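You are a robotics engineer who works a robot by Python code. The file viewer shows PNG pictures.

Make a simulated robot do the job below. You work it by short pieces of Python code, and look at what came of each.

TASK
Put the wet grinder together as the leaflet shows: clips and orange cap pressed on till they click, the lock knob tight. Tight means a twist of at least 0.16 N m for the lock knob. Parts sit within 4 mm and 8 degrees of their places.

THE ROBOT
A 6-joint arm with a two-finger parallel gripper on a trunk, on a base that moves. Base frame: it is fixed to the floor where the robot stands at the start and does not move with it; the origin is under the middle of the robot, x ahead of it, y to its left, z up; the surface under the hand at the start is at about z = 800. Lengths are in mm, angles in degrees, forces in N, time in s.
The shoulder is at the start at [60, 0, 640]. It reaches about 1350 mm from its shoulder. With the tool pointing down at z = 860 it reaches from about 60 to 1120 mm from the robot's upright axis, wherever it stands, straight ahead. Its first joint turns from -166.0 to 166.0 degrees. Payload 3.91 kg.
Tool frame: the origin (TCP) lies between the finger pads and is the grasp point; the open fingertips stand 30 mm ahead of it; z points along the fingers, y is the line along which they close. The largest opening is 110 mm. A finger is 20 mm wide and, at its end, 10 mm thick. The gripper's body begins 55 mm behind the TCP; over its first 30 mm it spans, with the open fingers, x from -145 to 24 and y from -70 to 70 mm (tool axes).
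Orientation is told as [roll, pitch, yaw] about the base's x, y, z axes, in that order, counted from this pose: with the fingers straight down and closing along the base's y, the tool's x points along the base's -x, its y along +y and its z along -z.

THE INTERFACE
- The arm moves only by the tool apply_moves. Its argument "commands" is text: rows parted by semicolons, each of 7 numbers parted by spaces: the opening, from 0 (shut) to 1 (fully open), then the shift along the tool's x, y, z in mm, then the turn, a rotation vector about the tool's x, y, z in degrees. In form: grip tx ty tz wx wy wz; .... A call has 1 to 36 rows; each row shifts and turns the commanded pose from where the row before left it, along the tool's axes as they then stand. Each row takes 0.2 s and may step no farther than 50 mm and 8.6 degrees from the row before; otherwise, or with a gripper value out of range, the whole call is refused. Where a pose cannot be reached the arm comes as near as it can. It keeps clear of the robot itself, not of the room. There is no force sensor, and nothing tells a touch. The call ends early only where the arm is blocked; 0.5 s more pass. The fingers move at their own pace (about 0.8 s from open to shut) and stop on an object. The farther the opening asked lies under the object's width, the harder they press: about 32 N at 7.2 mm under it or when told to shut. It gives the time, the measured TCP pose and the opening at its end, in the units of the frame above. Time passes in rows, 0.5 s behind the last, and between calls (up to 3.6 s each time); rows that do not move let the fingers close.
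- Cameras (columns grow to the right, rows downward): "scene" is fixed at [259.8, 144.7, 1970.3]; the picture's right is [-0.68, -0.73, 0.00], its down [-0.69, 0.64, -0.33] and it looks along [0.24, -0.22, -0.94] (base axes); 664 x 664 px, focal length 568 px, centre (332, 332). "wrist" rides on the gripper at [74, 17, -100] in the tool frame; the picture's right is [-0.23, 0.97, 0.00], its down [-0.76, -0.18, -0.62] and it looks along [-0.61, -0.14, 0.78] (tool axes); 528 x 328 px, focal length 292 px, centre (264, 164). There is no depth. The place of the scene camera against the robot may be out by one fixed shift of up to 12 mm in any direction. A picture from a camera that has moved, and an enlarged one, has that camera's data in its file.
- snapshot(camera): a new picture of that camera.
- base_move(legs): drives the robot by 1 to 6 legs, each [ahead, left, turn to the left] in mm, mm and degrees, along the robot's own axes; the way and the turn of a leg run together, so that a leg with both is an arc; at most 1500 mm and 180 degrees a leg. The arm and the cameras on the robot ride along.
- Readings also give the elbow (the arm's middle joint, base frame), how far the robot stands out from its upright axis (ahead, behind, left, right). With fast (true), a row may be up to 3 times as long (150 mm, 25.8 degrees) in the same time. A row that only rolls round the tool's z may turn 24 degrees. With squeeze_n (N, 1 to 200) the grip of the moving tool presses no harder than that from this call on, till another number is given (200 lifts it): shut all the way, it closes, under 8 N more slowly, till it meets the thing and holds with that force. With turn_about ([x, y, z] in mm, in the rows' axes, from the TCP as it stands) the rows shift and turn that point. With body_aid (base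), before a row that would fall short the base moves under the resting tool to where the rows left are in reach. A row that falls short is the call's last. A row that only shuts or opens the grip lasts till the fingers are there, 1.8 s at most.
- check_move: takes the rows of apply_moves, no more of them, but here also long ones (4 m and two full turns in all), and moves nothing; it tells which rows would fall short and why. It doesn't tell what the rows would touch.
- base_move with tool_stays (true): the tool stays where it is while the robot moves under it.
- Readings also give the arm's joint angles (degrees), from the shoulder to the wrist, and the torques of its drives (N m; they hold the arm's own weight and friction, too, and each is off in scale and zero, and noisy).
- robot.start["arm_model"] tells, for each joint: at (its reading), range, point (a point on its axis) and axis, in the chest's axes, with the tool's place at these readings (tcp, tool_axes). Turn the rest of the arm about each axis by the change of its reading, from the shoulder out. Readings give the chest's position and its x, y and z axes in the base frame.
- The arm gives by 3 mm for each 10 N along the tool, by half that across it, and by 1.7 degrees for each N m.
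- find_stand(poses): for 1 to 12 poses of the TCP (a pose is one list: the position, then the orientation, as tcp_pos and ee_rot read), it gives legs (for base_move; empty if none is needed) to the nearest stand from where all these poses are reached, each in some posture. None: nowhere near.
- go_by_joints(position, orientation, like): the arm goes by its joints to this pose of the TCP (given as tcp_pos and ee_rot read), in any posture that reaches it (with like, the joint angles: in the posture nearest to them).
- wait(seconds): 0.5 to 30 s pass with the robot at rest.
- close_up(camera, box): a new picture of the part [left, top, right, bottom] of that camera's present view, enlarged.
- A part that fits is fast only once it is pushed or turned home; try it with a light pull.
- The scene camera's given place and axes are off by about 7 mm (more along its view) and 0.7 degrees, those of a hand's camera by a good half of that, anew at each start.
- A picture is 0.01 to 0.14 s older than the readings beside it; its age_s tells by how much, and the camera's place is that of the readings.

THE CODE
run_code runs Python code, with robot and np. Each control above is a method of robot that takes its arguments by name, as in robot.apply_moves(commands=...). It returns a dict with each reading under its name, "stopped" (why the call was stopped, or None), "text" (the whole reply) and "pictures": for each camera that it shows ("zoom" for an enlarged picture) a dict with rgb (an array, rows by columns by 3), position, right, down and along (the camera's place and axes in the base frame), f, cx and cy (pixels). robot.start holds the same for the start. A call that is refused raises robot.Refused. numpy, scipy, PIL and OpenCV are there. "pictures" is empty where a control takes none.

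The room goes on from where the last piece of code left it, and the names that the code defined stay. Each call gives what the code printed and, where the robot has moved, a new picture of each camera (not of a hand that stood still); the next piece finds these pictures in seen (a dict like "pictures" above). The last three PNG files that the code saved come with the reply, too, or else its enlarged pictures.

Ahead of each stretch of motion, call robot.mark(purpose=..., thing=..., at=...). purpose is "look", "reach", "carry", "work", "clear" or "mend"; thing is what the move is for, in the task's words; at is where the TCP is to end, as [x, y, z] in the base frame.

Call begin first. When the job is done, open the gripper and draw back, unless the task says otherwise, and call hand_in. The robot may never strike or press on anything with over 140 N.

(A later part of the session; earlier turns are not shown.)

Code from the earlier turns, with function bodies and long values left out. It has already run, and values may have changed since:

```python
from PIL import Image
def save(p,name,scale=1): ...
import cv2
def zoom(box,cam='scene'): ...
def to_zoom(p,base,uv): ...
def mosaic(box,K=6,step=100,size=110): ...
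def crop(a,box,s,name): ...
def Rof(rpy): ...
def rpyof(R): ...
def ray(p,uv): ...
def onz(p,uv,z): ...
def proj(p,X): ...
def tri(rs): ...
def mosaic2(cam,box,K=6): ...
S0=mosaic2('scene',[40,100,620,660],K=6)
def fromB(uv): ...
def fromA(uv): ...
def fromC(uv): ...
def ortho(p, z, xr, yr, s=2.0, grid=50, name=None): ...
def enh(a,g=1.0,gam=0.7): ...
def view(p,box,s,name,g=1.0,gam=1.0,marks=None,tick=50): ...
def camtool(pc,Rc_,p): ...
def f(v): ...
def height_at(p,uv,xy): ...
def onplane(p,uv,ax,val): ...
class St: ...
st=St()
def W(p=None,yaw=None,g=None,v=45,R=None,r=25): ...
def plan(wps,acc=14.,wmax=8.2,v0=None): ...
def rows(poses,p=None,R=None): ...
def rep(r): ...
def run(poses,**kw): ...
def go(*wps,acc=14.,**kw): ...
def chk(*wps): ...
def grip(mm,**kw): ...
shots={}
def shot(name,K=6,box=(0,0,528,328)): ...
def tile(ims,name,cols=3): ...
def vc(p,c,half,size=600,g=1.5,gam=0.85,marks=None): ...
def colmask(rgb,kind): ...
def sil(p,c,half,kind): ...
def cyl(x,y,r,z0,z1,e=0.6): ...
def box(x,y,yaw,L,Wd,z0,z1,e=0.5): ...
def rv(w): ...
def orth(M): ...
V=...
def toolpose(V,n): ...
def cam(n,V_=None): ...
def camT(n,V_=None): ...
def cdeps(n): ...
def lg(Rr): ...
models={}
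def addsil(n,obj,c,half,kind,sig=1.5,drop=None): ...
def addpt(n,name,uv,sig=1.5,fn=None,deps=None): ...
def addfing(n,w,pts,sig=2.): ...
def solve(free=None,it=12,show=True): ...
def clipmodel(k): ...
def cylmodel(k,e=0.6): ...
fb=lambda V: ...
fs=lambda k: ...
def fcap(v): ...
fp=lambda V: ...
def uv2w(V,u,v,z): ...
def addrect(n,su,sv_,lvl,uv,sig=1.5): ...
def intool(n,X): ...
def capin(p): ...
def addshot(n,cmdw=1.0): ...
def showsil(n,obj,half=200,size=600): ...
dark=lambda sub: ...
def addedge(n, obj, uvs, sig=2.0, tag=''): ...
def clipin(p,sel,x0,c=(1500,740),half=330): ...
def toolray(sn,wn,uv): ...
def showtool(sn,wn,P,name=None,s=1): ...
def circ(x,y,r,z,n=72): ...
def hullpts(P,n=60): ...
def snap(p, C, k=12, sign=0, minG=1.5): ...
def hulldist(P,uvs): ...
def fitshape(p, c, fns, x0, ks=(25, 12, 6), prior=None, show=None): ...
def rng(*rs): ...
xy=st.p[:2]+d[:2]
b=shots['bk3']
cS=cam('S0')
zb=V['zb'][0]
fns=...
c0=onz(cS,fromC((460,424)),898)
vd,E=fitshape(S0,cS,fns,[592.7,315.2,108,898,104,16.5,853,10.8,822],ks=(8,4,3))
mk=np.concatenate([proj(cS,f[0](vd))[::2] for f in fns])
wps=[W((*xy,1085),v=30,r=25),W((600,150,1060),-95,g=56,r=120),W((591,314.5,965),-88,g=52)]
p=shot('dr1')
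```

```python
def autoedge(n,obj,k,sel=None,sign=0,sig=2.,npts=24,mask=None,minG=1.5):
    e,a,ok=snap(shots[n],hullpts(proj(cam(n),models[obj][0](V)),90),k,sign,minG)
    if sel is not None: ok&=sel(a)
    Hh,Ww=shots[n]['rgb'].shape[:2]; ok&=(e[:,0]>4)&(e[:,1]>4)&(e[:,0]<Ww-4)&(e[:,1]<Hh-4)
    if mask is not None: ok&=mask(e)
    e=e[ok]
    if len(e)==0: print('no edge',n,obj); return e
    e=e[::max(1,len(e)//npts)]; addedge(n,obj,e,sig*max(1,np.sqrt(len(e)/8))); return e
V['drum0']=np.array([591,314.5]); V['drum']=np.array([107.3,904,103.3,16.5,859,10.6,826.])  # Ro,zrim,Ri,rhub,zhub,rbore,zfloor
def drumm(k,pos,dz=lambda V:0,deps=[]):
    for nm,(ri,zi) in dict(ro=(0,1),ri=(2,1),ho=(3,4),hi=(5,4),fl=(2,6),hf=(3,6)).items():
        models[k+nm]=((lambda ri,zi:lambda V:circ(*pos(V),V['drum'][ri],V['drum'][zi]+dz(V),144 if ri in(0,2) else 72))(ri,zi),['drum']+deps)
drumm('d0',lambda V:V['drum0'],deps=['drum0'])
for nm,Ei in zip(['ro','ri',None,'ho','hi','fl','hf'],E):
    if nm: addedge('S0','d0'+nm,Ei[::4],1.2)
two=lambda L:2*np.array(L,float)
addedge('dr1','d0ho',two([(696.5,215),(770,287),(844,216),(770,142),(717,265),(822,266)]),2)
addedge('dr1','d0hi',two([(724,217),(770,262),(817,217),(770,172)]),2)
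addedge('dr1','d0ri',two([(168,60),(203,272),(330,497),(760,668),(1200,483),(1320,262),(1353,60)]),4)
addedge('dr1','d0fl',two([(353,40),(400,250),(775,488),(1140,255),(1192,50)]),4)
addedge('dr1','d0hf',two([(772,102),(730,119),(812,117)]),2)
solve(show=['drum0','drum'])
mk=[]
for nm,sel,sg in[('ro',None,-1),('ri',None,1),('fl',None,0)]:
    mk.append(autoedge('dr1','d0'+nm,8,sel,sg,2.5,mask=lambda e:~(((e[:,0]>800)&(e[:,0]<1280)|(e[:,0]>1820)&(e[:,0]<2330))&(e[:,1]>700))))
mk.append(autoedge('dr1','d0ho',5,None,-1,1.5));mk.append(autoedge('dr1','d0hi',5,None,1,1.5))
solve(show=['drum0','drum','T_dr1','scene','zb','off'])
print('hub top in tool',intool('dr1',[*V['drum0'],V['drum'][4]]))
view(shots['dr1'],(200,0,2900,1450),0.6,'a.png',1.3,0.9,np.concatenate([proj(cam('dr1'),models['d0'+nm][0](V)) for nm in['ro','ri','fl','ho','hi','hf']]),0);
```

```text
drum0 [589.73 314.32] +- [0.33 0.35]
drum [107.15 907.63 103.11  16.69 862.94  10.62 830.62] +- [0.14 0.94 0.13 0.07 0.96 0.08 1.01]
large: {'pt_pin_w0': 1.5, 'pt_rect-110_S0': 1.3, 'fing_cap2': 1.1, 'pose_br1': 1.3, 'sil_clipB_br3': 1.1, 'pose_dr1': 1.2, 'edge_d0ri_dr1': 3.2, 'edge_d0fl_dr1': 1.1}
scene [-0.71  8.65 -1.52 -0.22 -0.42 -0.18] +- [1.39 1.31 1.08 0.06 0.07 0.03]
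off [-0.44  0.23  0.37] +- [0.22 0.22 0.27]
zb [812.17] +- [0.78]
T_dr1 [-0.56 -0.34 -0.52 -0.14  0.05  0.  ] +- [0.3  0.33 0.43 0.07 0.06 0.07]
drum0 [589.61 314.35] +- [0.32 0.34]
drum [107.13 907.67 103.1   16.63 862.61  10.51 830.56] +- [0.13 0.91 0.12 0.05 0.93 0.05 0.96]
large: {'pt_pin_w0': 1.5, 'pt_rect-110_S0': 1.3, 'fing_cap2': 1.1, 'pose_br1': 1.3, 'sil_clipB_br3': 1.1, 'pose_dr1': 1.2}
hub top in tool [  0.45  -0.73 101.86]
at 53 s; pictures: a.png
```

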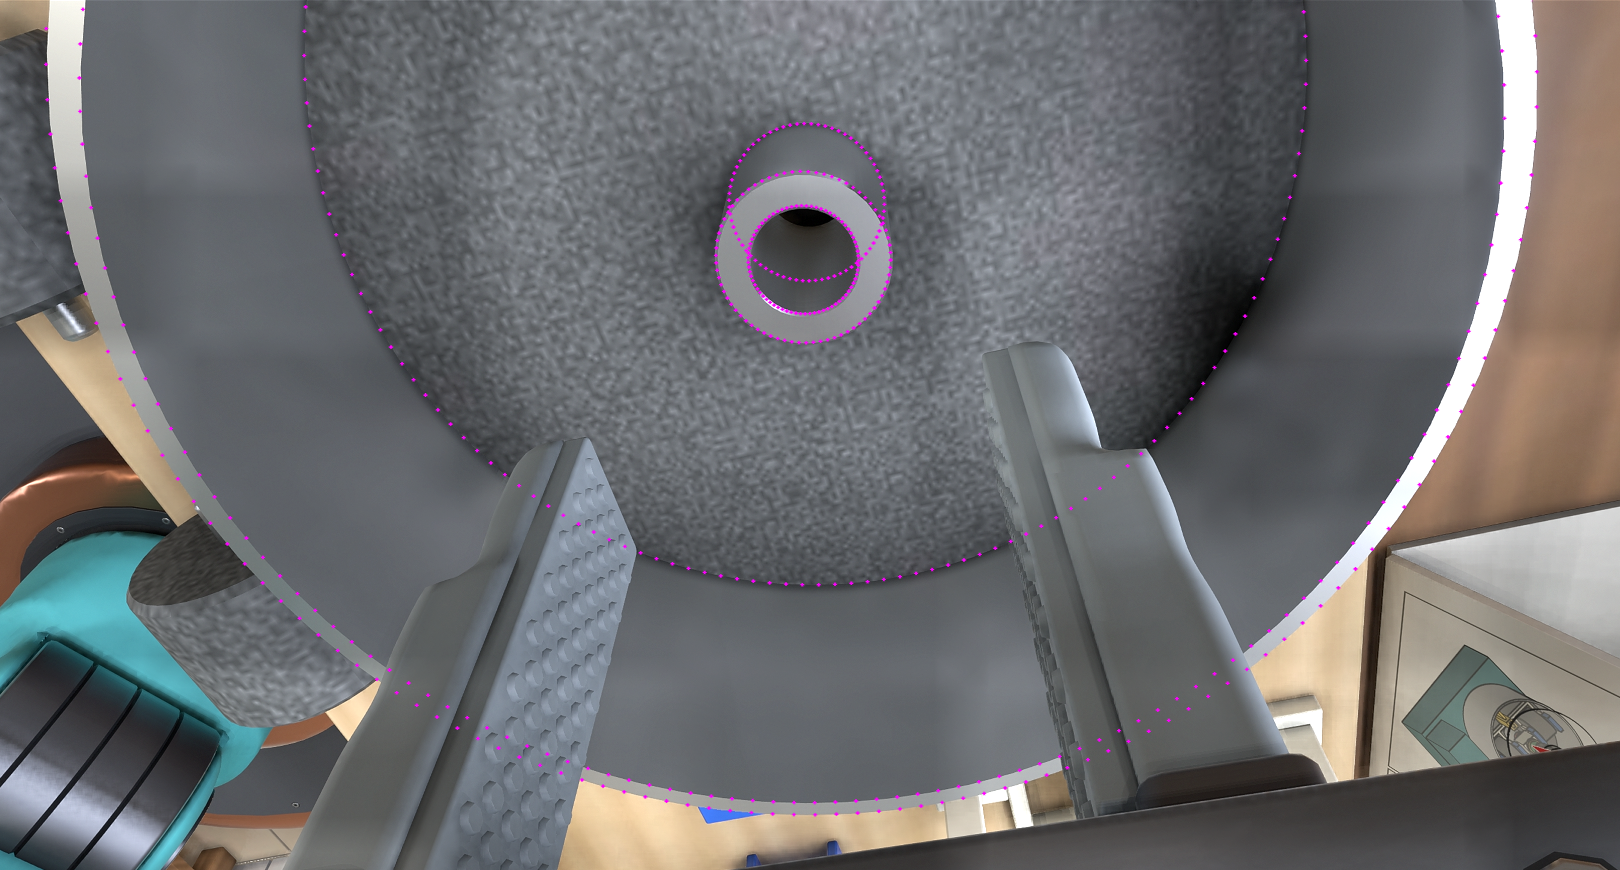

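```python
d=st.R@np.array([0.45,-0.73,0]); xy=st.p[:2]+d[:2]
go(W((*xy,900),g=48,v=25),W((*xy,878),g=46,v=10),squeeze_n=200)
grip(0)
p=shot('dr2',box=(150,40,370,220))
robot.mark(purpose='carry',thing='drum',at=[631,-471.5,976])
go(W((*xy,895),v=6),W((*xy,925),v=14))
p=shot('dr3'); save(p,'a.png',0.5)
for n in('dr2','dr3'):
    v,E=fitshape(shots[n],camT(n),[(lambda v:circ(v[0],v[1],16.63,v[2]),rng((210,330),(40,140)),0),(lambda v:circ(v[0],v[1],10.5,v[2]),None,0)],[0,0,15],ks=(15,8,4))
```

```text
t 54.8 tcp [589.3, 314.3, 877.0] [-0.1, -0.3, -87.9] w 46.2 | cmd [590.25 314.92 878.  ] [  0.   0. -88.] | d [-0.95 -0.62 -1.  ] | stopped None
   q [-30.8, 3.6, 0.0, 106.5, -0.3, 70.0, 118.8] tq [1.08, -28.43, 1.07, -17.55, -0.09, -0.04, -0.26]
t 55.8 tcp [589.3, 314.3, 876.8] [0.0, -0.2, -88.0] w 34.2 | cmd [590.25 314.92 878.  ] [  0.   0. -88.] | d [-0.95 -0.62 -1.2 ] | stopped None
   q [-30.8, 3.6, 0.0, 106.5, -0.2, 69.9, 118.8] tq [1.34, -27.21, 1.9, -17.71, -0.38, -0.81, -0.3]
cam in tool [ 72.3   17.15 -99.95] in cmd [ 72.06  16.17 -98.5 ]
t 57.7 tcp [589.9, 316.1, 924.6] [-0.3, -0.2, -88.1] w 0.0 | cmd [590.25 314.92 925.  ] [  0.   0. -88.] | d [-0.35  1.18 -0.4 ] | stopped None
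   q [-30.8, 2.7, 0.0, 102.5, -0.1, 75.0, 118.8] tq [0.81, -27.53, 1.13, -18.11, -0.18, -0.05, -0.29]
cam in tool [ 73.1   17.33 -99.15] in cmd [ 74.6   17.66 -98.4 ]
fit [-1.37 -0.19 16.2 ] med res 0.99 n 82
fit [ 0.1   0.66 15.83] med res 1.14 n 14
at 58 s; pictures: scene, wrist, a.png
```

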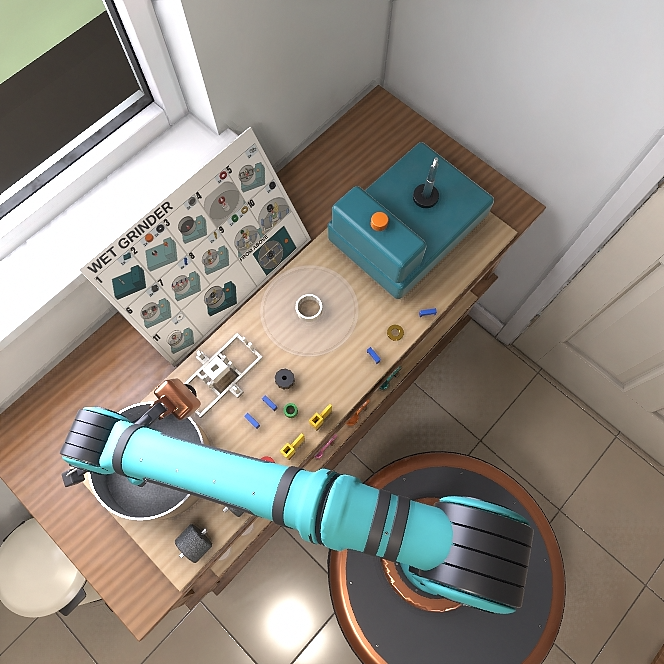

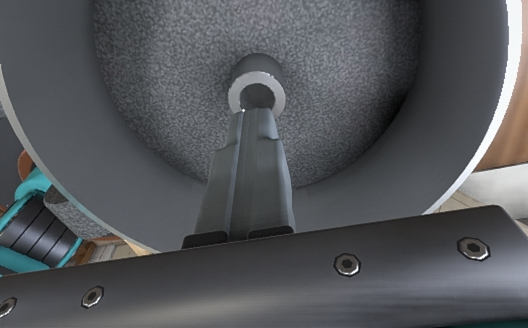

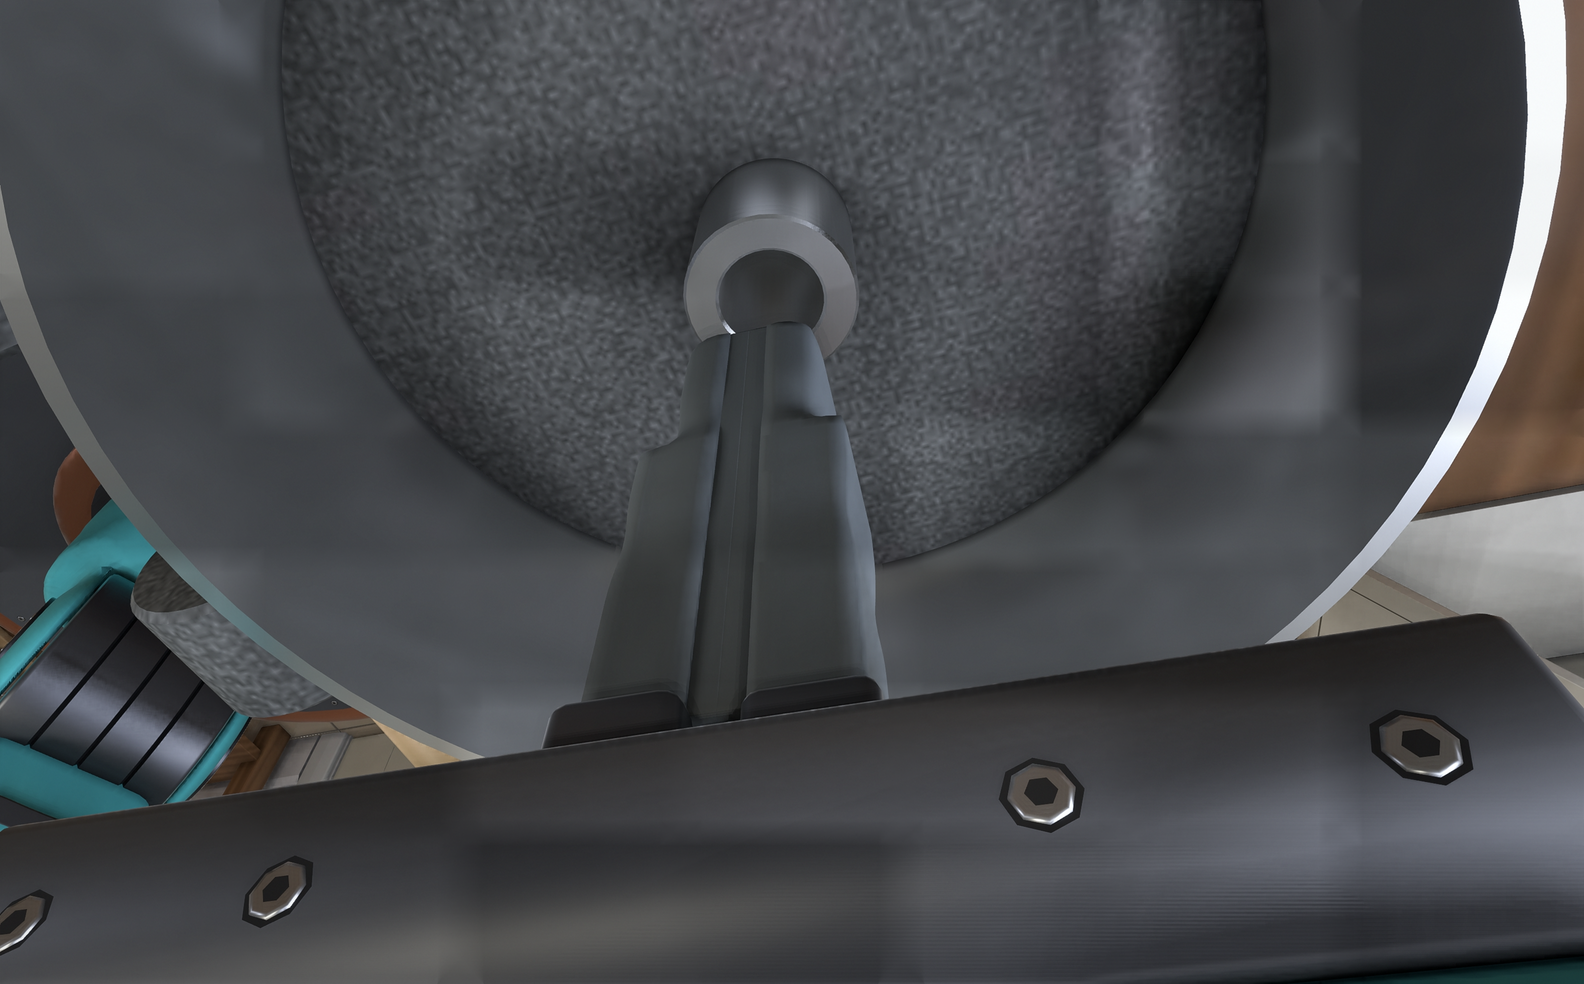

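```python
addshot('dr3')
V['drum1']=V['drum0'].copy(); drumm('d1',lambda V:V['drum1'],deps=['drum1'])
addedge('dr3','d1ho',two([(683.5,298),(770,213.5),(859,297)]),2)
addedge('dr3','d1hf',two([(772,158)]),2)
solve(free=['drum1'],show=['drum1'])
autoedge('dr3','d1ho',8,rng((160,20)),0,1.5);autoedge('dr3','d1hi',6,rng((160,20)),0,1.5)
autoedge('dr3','d1ri',14,None,1,3,mask=lambda e:e[:,1]<1250)
solve(show=['drum0','drum1','drum','T_dr3'])
save(shots['dr2'],'a.png')
print(st.last['text'] if 'text' in st.last else '')
```

```text
drum1 [590.49 314.24] +- [0.16 0.14]
large: {'edge_d1ho_dr3': 1.6}
drum0 [589.59 314.32] +- [0.32 0.34]
drum [107.08 908.04 103.07  16.65 862.9   10.4  830.89] +- [0.12 0.84 0.12 0.04 0.86 0.04 0.9 ]
T_dr3 [-0.42  0.23 -0.65 -0.04  0.16 -0.02] +- [0.32 0.32 0.33 0.07 0.07 0.07]
drum1 [589.87 314.62] +- [0.34 0.37]
large: {'pt_pin_w0': 1.5, 'pt_rect-110_S0': 1.3, 'fing_cap2': 1.1, 'pose_br1': 1.2, 'sil_clipB_br3': 1.1, 'pose_dr1': 1.2}
time_s: 57.7
tcp_pos: [589.9, 316.1, 924.6]
ee_rot: [-0.3, -0.2, -88.1]
gripper_width: 0.0
joint angles: [-30.8, 2.7, 0.0, 102.5, -0.1, 75.0, 118.8]
joint torques: [0.81, -27.53, 1.13, -18.11, -0.18, -0.05, -0.29]
elbow: [121.4, 37.2, 1225.7]
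joints allow a turn about the tool's z of: [50.0, -290.0]
robot x, y, heading: [-1.2, 0.0, -0.1]
stands out: [655.0, 305.0, 417.0, 305.0]
chest position: [62.2, 0.3, 639.1]
chest axes: [[1.0, 0.0, -0.0029], [0.0, 1.0, -0.0012], [0.0029, 0.0012, 1.0]]
at 58 s; pictures: a.png
```

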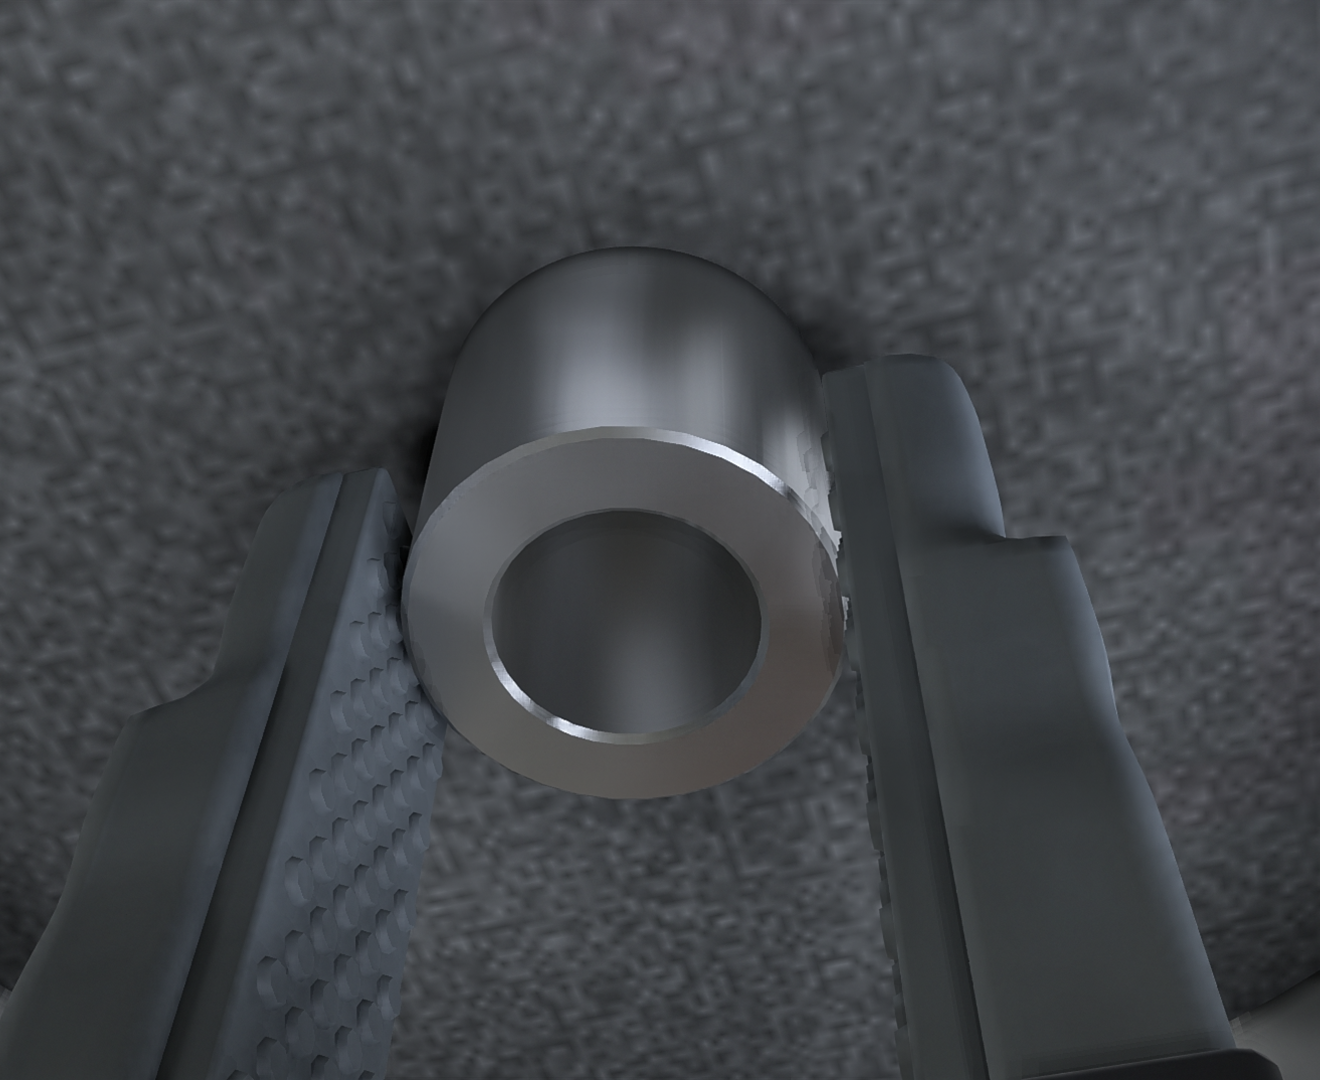

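```python
robot.mark(purpose='mend',thing='drum',at=[*xy,868])
xy=np.array([590.3,314.4])
go(W((*xy,912),g=46,v=4,r=0),W((*xy,885),g=46,v=15),W((*xy,868),g=46,v=8))
grip(0,squeeze_n=200)
def hubin(n,z0):
    v,E=fitshape(shots[n],camT(n),[(lambda v:circ(v[0],v[1],16.63,v[2]),rng((210,330),(40,140)),0),(lambda v:circ(v[0],v[1],10.4,v[2]),None,0)],[0,0,z0],ks=(30,15,8,4)); return v
p=shot('dr4',box=(150,40,370,220)); hubin('dr4',5)
go(W((*xy,872),v=3))
p=shot('dr5',box=(150,40,370,220)); hubin('dr5',5)
tile([shots['dr4']['rgb'][::2,::2],shots['dr5']['rgb'][::2,::2]],'a.png',2)
```

```text
t 59.8 tcp [589.4, 313.1, 865.0] [-0.1, 0.0, -88.1] w 45.5 | cmd [590.3 314.4 868. ] [  0.   0. -88.] | d [-0.9 -1.3 -3. ] | stopped None
   q [-30.6, 3.8, 0.0, 107.4, 0.0, 68.7, 118.6] tq [0.71, -27.19, 1.44, -17.49, -0.21, -0.2, -0.34]
t 60.4 tcp [589.5, 313.3, 864.8] [-0.1, 0.0, -88.1] w 33.7 | cmd [590.3 314.4 868. ] [  0.   0. -88.] | d [-0.8 -1.1 -3.2] | stopped None
   q [-30.7, 3.8, 0.0, 107.4, 0.0, 68.7, 118.6] tq [0.66, -28.9, 2.26, -18.71, -0.14, -0.32, -0.31]
cam in tool [  74.36   17.2  -100.43] in cmd [ 73.26  16.67 -97.2 ]
fit [1.62 0.17 3.59] med res 1.85 n 91
t 61.0 tcp [589.6, 313.3, 864.9] [0.0, -0.1, -88.1] w 33.7 | cmd [590.3 314.4 872. ] [  0.   0. -88.] | d [-0.7 -1.1 -7.1] | stopped None
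   q [-30.7, 3.8, 0.0, 107.4, -0.1, 68.7, 118.8] tq [1.26, -33.52, 1.48, -23.9, -0.15, -0.2, -0.57]
cam in tool [  74.29   17.28 -100.43] in cmd [ 73.36  16.67 -93.2 ]
fit [1.55 0.08 3.68] med res 1.84 n 91
at 61 s; pictures: scene, wrist, a.png
```

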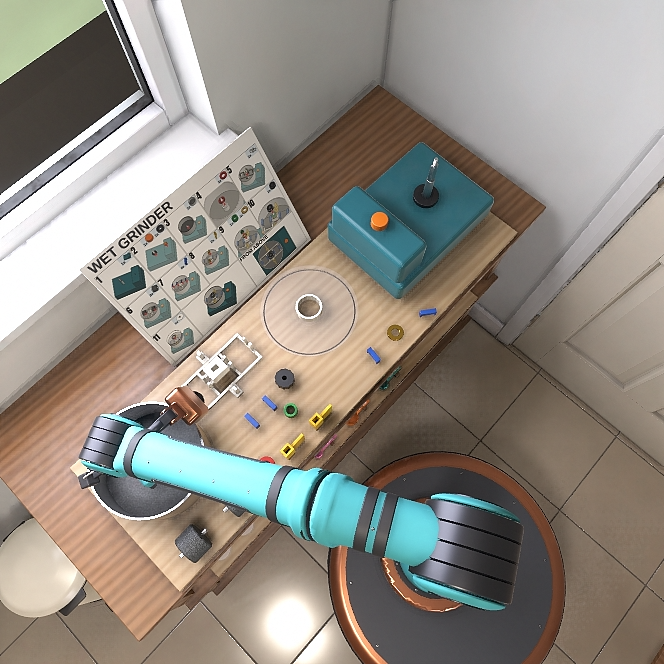

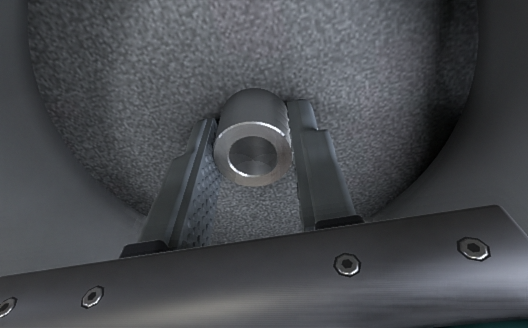

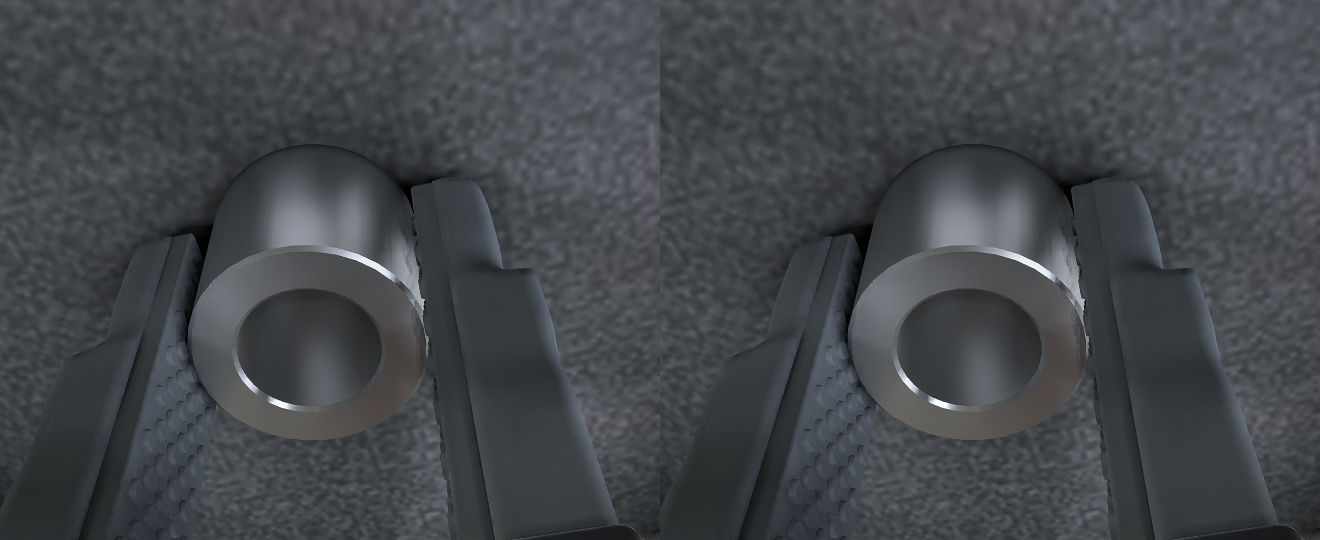

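```python
go(W((*xy,876),v=2))
p=shot('dr6',box=(150,40,370,220)); hubin('dr6',4)
tile([shots['dr5']['rgb'][::2,::2],shots['dr6']['rgb'][::2,::2]],'a.png',2)
```

```text
t 61.9 tcp [590.5, 314.8, 868.2] [-0.2, -0.1, -88.0] w 33.6 | cmd [590.3 314.4 876. ] [  0.   0. -88.] | d [ 0.2  0.4 -7.8] | stopped None
   q [-30.6, 3.8, 0.0, 107.1, 0.0, 69.1, 118.6] tq [1.34, -38.13, 0.99, -27.64, -0.09, -0.19, -0.41]
cam in tool [ 72.35  17.29 -99.59] in cmd [ 72.92  17.86 -91.6 ]
fit [2.09 0.43 3.44] med res 1.29 n 91
at 62 s; pictures: scene, wrist, a.png
```

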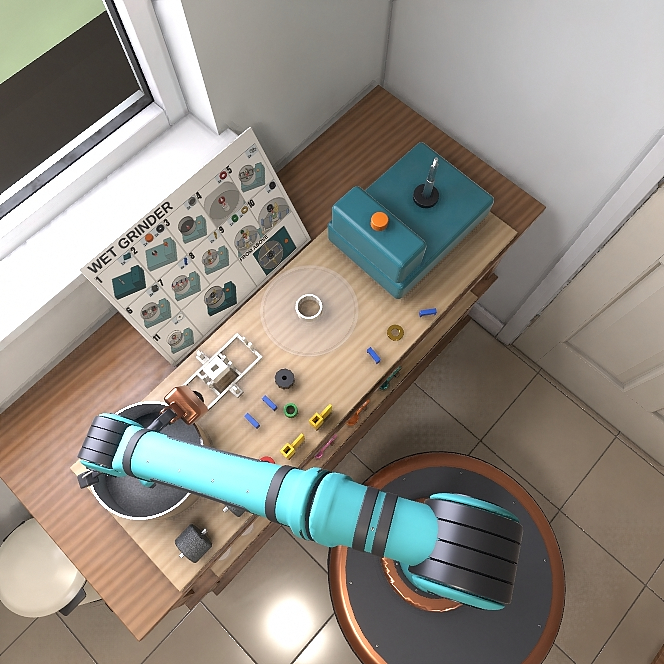

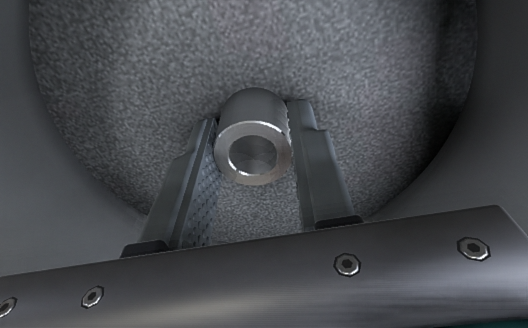

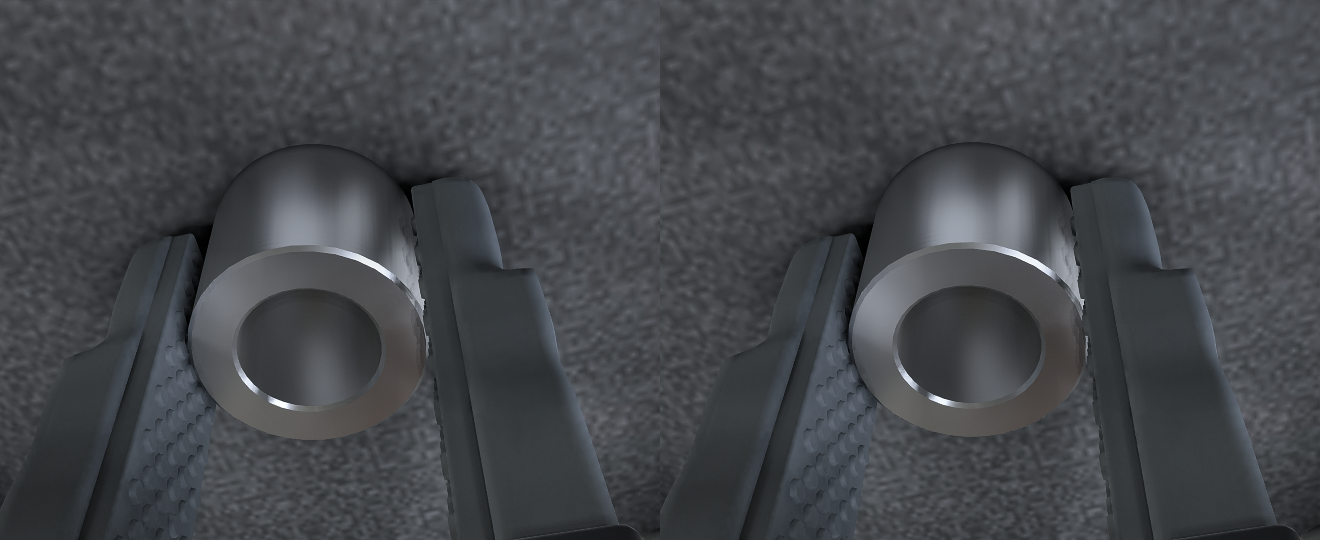

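```python
def flow(a,b,box):
    x0,y0,x1,y1=box; A=cv2.cvtColor(a['rgb'][y0:y1,x0:x1],cv2.COLOR_RGB2GRAY).astype(np.float32);B=cv2.cvtColor(b['rgb'][y0:y1,x0:x1],cv2.COLOR_RGB2GRAY).astype(np.float32)
    hp=lambda I:cv2.GaussianBlur(I,(0,0),1.2)-cv2.GaussianBlur(I,(0,0),12)
    return np.array(cv2.phaseCorrelate(hp(A),hp(B),cv2.createHanningWindow(A.shape[::-1],cv2.CV_32F))[0])
def fl3(a,b): print(a,b,[flow(shots[a],shots[b],bx) for bx in[(40,40,340,340),(480,0,780,260),(980,40,1280,340),(480,900,720,1070)]])
p=shot('dr7',box=(150,40,370,220))
go(W((*xy,881),v=1.5))
p=shot('dr8',box=(150,40,370,220))
rep(robot.wait(seconds=1.5))
p=shot('dr9',box=(150,40,370,220))
for a,b in[('dr4','dr5'),('dr5','dr6'),('dr6','dr7'),('dr7','dr8'),('dr8','dr9')]: fl3(a,b)
tile([shots['dr7']['rgb'][::2,::2],shots['dr9']['rgb'][::2,::2]],'a.png',2)
```

```text
cam in tool [ 72.35  17.29 -99.59] in cmd [ 72.92  17.86 -91.6 ]
t 63.3 tcp [590.7, 313.0, 874.3] [0.1, -0.2, -88.2] w 33.3 | cmd [590.3 314.4 881. ] [  0.   0. -88.] | d [ 0.4 -1.4 -6.7] | stopped None
   q [-30.7, 3.5, 0.0, 106.7, -0.1, 69.5, 118.9] tq [-0.07, -36.71, 0.99, -26.77, -0.14, 0.12, -0.46]
cam in tool [  74.86   16.85 -100.73] in cmd [ 73.74  17.28 -93.8 ]
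t 64.8 tcp [589.9, 314.2, 874.9] [0.1, -0.2, -88.2] w 32.7 | cmd [590.3 314.4 881. ] [  0.   0. -88.] | d [-0.4 -0.2 -6.1] | stopped None
   q [-30.7, 3.5, 0.0, 106.7, -0.1, 69.7, 119.0] tq [1.19, -36.71, 1.78, -24.22, -0.08, -0.12, -0.47]
cam in tool [ 72.52  18.37 -99.72] in cmd [ 72.61  18.05 -93.4 ]
dr4 dr5 [array([-1.46,  0.04]), array([-0.36, -0.2 ]), array([-0.48, -1.47]), array([ 0.17, -0.54])]
dr5 dr6 [array([ 0.13, -0.18]), array([-2.05, -3.67]), array([-2.26, -7.01]), array([ 4.06, -4.85])]
dr6 dr7 [array([-0.03,  0.04]), array([-0.11, -0.02]), array([ 0.08, -0.06]), array([ 0.  , -0.03])]
dr7 dr8 [array([-36.78, -34.78]), array([-1.37, -8.77]), array([-54.07,   2.75]), array([-24.73,   6.64])]
dr8 dr9 [array([-0.61,  9.99]), array([-0.18, -3.2 ]), array([ -6.15, -19.91]), array([19.83, -4.84])]
at 65 s; pictures: scene, wrist, a.png
```

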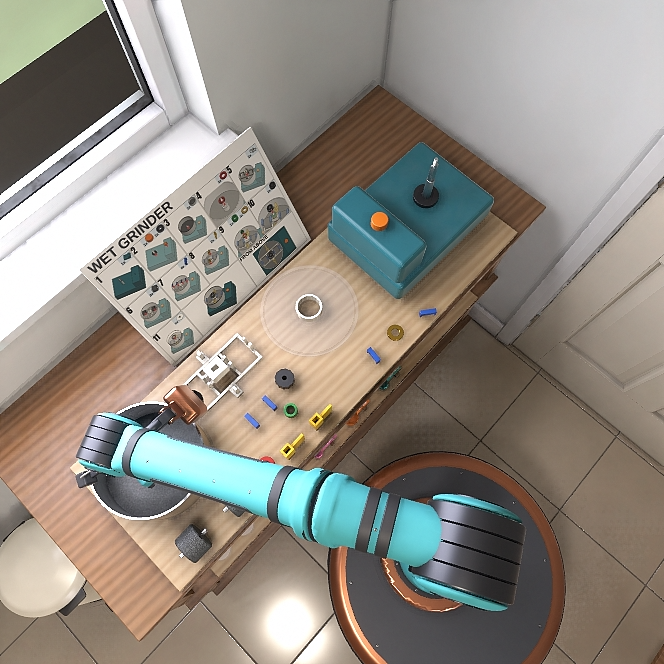

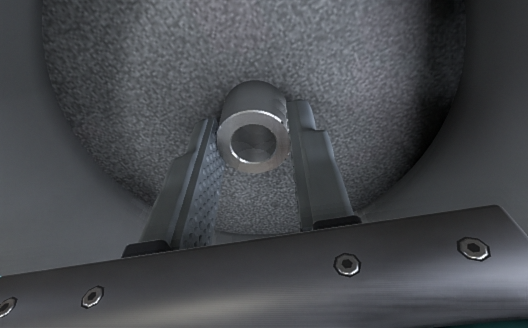

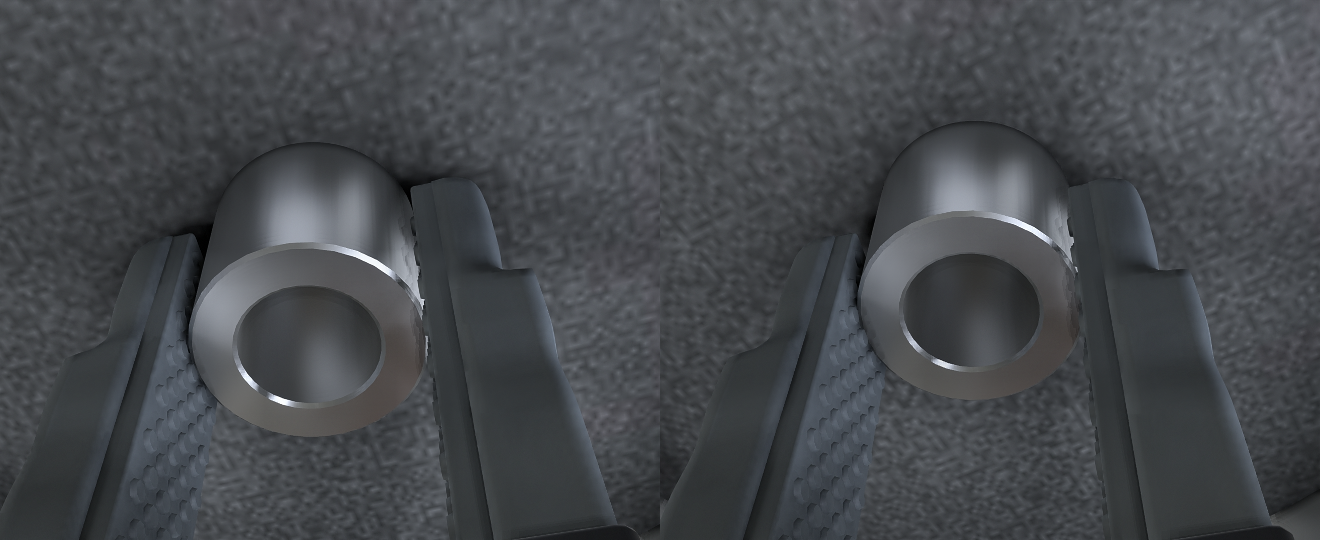

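```python
for n,z in(('dr7',4),('dr8',8),('dr9',12)): hubin(n,z)
def scn(n): shots[n]=mosaic2('scene',[100,440,210,550],K=6)
scn('Sd9')
for i in range(3):
    r=robot.wait(seconds=0.6); print(r['time_s'],r['tcp_pos'],r['gripper_width'],r['joint torques'])
p=shot('dr10',box=(150,40,370,220)); hubin('dr10',12); fl3('dr9','dr10')
scn('Sd10')
ref=dict(rgb=S0['rgb'][(440-100)*6:(550-100)*6,(100-40)*6:(210-40)*6])
for n in('Sd9','Sd10'): print(n,[flow(ref,shots[n],bx) for bx in[(20,330,220,500),(330,330,520,480),(440,480,650,655)]])
tile([ref['rgb'],shots['Sd10']['rgb']],'a.png',2)
```

```text
fit [1.57 0.06 4.35] med res 1.87 n 95
fit [3.45 0.55 7.05] med res 1.29 n 44
fit [-0.97 -0.42 16.55] med res 0.48 n 79
65.4 [589.9, 314.2, 874.9] 32.7 [0.63, -36.5, 1.46, -24.73, -0.13, -0.16, -0.23]
66.0 [589.9, 314.2, 874.9] 32.7 [0.93, -35.72, 1.48, -23.85, 0.03, -0.04, -0.48]
66.6 [589.9, 314.2, 875.0] 32.7 [0.4, -36.18, 1.43, -24.7, -0.01, -0.02, -0.34]
cam in tool [ 72.52  18.37 -99.82] in cmd [ 72.61  18.05 -93.5 ]
fit [-0.94 -0.41 16.57] med res 0.49 n 79
dr9 dr10 [array([-0.12,  0.25]), array([-0.22, -0.25]), array([-0.13, -0.54]), array([ 1.54, -0.12])]
Sd9 [array([-3.68,  0.82]), array([-3.74,  0.76]), array([-0.12, -0.05])]
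Sd10 [array([-4.53,  0.18]), array([-5.58,  1.84]), array([-0.12, -0.07])]
at 67 s; pictures: scene, wrist, a.png
```

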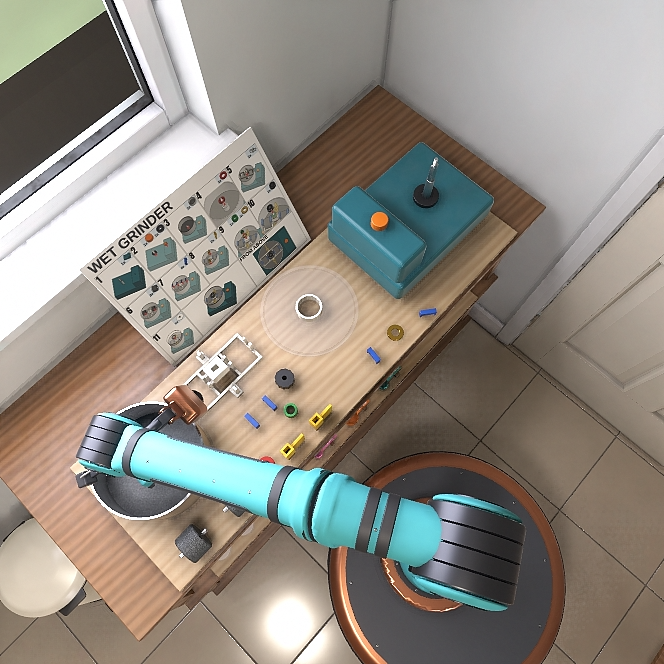

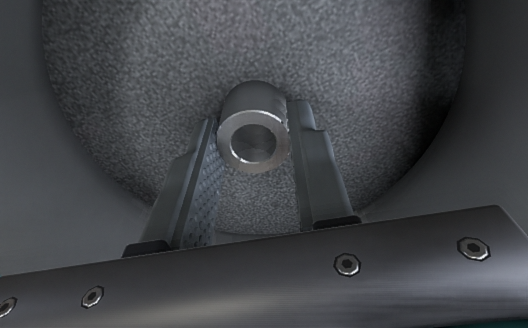

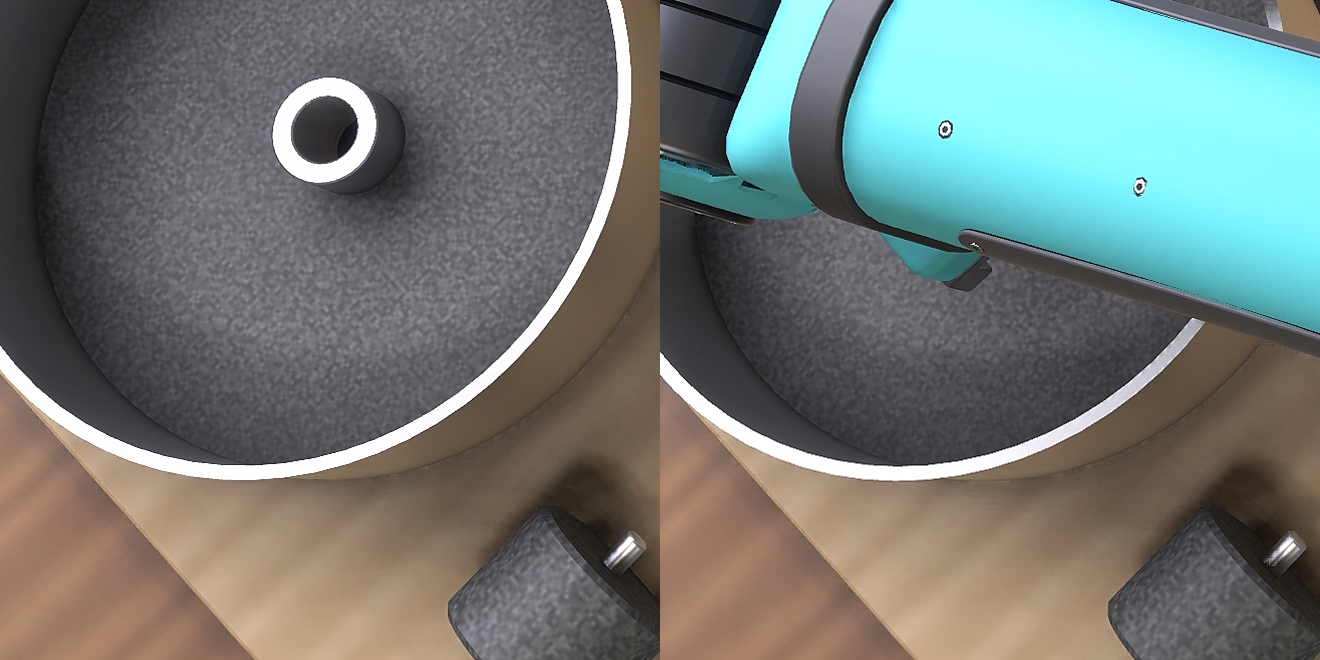

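```python
go(W((*xy,885),v=1.5))
p=shot('dr11',box=(150,40,370,220)); hubin('dr11',16); fl3('dr10','dr11')
for i in range(2):
    r=robot.wait(seconds=0.6); print(r['time_s'],r['tcp_pos'],r['gripper_width'],r['joint torques'])
p=shot('dr12',box=(150,40,370,220)); hubin('dr12',16); fl3('dr11','dr12')
scn('Sd12')
for n in('Sd12',): print(n,[flow(shots['Sd10'],shots[n],bx) for bx in[(20,330,220,500),(330,330,520,480),(440,480,650,655)]])
tile([shots['dr10']['rgb'][::2,::2],shots['dr12']['rgb'][::2,::2]],'a.png',2)
```

```text
t 67.3 tcp [590.2, 314.6, 877.7] [-0.1, -0.1, -87.9] w 32.1 | cmd [590.3 314.4 885. ] [  0.   0. -88.] | d [-0.1  0.2 -7.3] | stopped None
   q [-30.7, 3.5, 0.0, 106.5, 0.0, 69.9, 118.6] tq [-0.43, -38.63, 0.99, -28.2, -0.01, -0.02, -0.22]
cam in tool [  73.76   16.75 -100.06] in cmd [ 74.16  16.7  -92.6 ]
fit [-0.99 -0.38 18.03] med res 0.44 n 80
dr10 dr11 [array([-2.12, 15.01]), array([ 3.36, -7.12]), array([-12.76, -27.31]), array([32.09, -7.79])]
67.9 [590.1, 314.7, 876.3] 32.1 [0.91, -38.97, 2.08, -27.31, -0.21, -0.17, -0.39]
68.5 [590.1, 314.6, 876.4] 32.1 [0.67, -39.45, 1.75, -27.75, -0.06, -0.15, -0.37]
cam in tool [  74.25   16.86 -100.36] in cmd [ 74.66  16.82 -92.9 ]
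fit [-0.53 -0.34 17.22] med res 0.83 n 88
dr11 dr12 [array([-0.2 , -0.02]), array([-0.14,  0.05]), array([-0.19,  0.02]), array([-0.08,  0.02])]
Sd12 [array([-3.68,  1.25]), array([-3.24,  0.64]), array([-0.02,  0.01])]
at 69 s; pictures: scene, wrist, a.png
```

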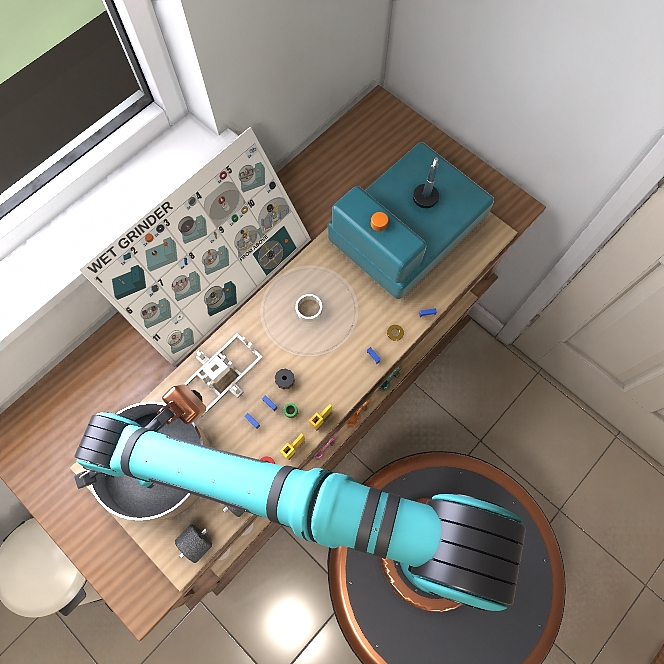

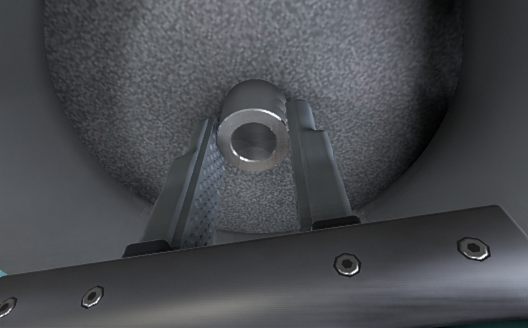

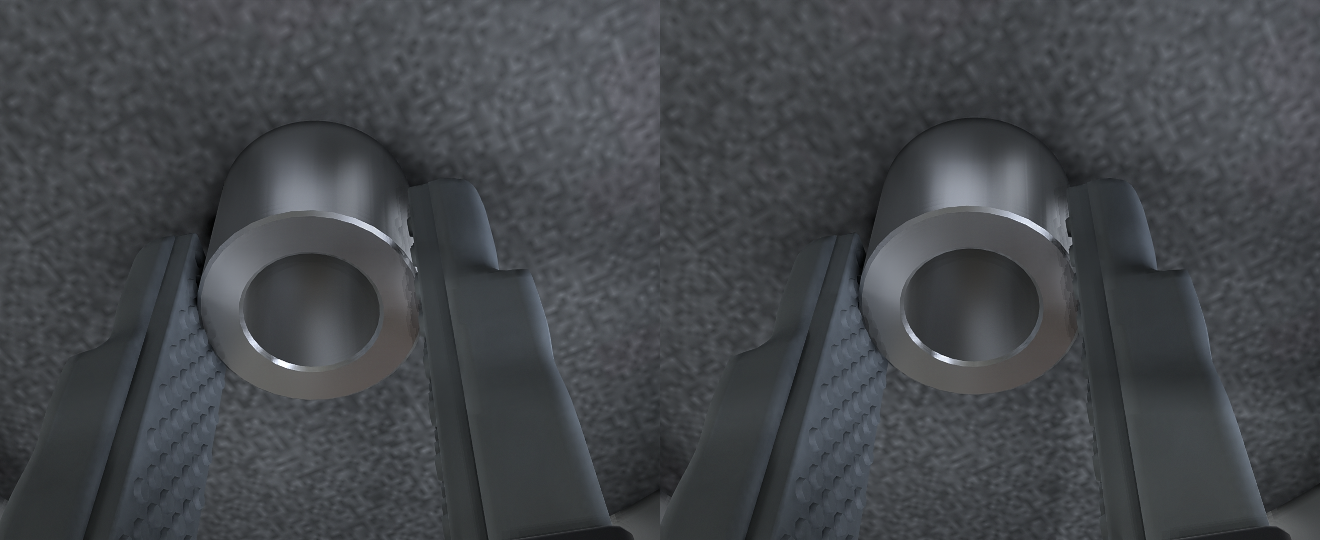

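```python
go(W((*xy,893),v=2))
p=shot('dr13',box=(150,40,370,220)); hubin('dr13',17); fl3('dr12','dr13')
scn('Sd13')
for n in('Sd13',): print(n,[flow(shots['Sd12'],shots[n],bx) for bx in[(20,330,220,500),(330,330,520,480),(440,480,650,655)]])
tile([shots['dr12']['rgb'][::2,::2],shots['dr13']['rgb'][::2,::2]],'a.png',2)
```

```text
t 69.9 tcp [589.2, 314.4, 892.0] [-0.1, -0.1, -88.0] w 32.1 | cmd [590.3 314.4 893. ] [  0.   0. -88.] | d [-1.1  0.  -1. ] | stopped None
   q [-30.7, 3.1, 0.0, 105.4, 0.0, 71.4, 118.6] tq [1.09, -38.22, 0.68, -27.58, -0.06, -0.15, -0.32]
cam in tool [  73.25   17.6  -100.76] in cmd [ 73.46  16.67 -99.6 ]
fit [ 1.14 -0.14 14.65] med res 1.55 n 88
dr12 dr13 [array([-0.01,  0.02]), array([ 0.02, -0.07]), array([ 0.02, -0.05]), array([ 0.05, -0.04])]
Sd13 [array([-9.92, -2.24]), array([-6.65, -3.46]), array([0.12, 0.09])]
at 70 s; pictures: scene, wrist, a.png
```

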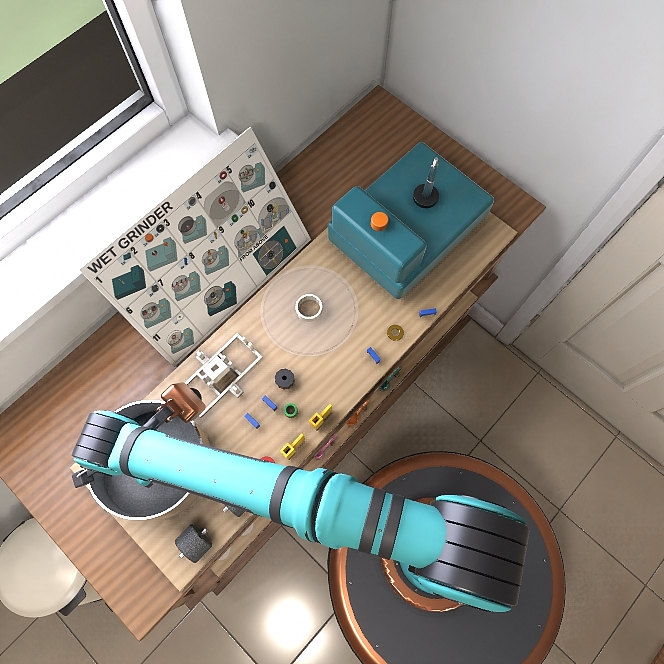

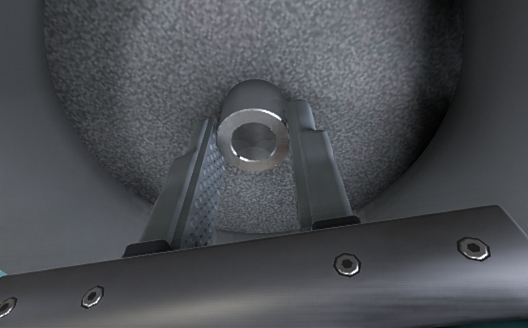

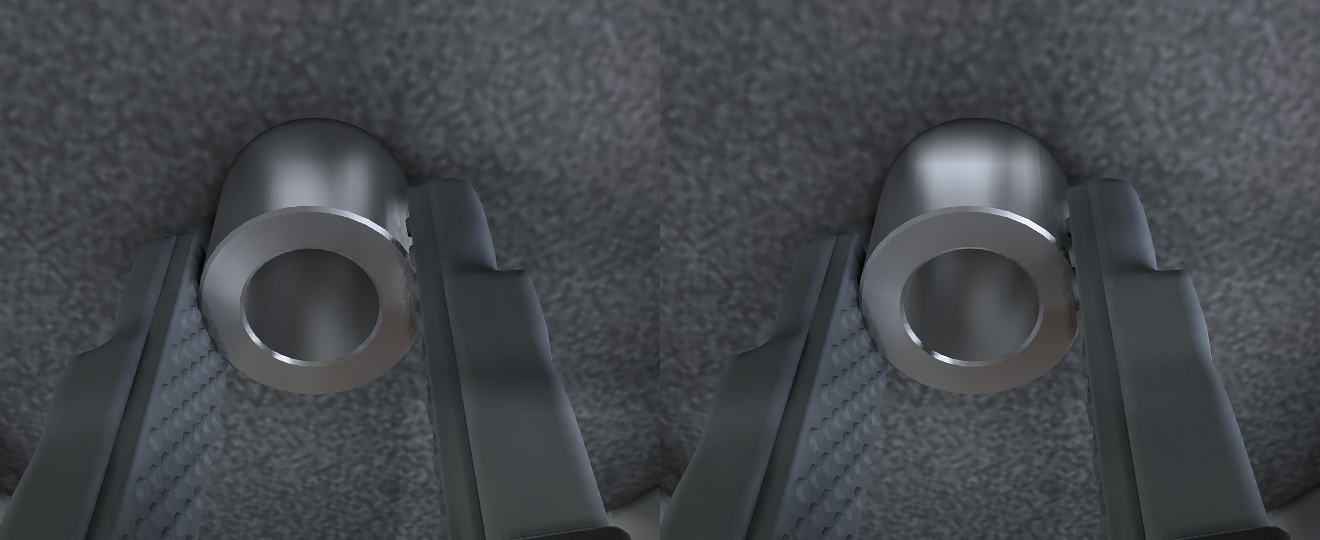

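```python
robot.mark(purpose='carry',thing='drum',at=[631,-471.5,976])
go(W((*xy,940),v=18,r=25),W((592,270,985),v=20),acc=6)
p=shot('dr14',box=(150,40,370,220)); fl3('dr13','dr14')
```

```text
t 72.1 tcp [591.1, 269.0, 982.2] [-0.2, -0.1, -88.0] w 32.1 | cmd [592. 270. 985.] [  0.   0. -88.] | d [-0.9 -1.  -2.8] | stopped None
   q [-26.9, -0.2, 0.0, 99.4, 0.0, 80.8, 114.9] tq [0.79, -35.61, 1.04, -28.26, -0.03, -0.01, -0.25]
cam in tool [  73.54   17.73 -101.19] in cmd [ 72.75  17.15 -98.2 ]
dr13 dr14 [array([-0.09,  0.03]), array([-0.05, -0.  ]), array([-0.05, -0.02]), array([-0.06,  0.08])]
at 72 s; pictures: scene, wrist, 1198_zoom.png, 1199_zoom.png, 1200_zoom.png
```

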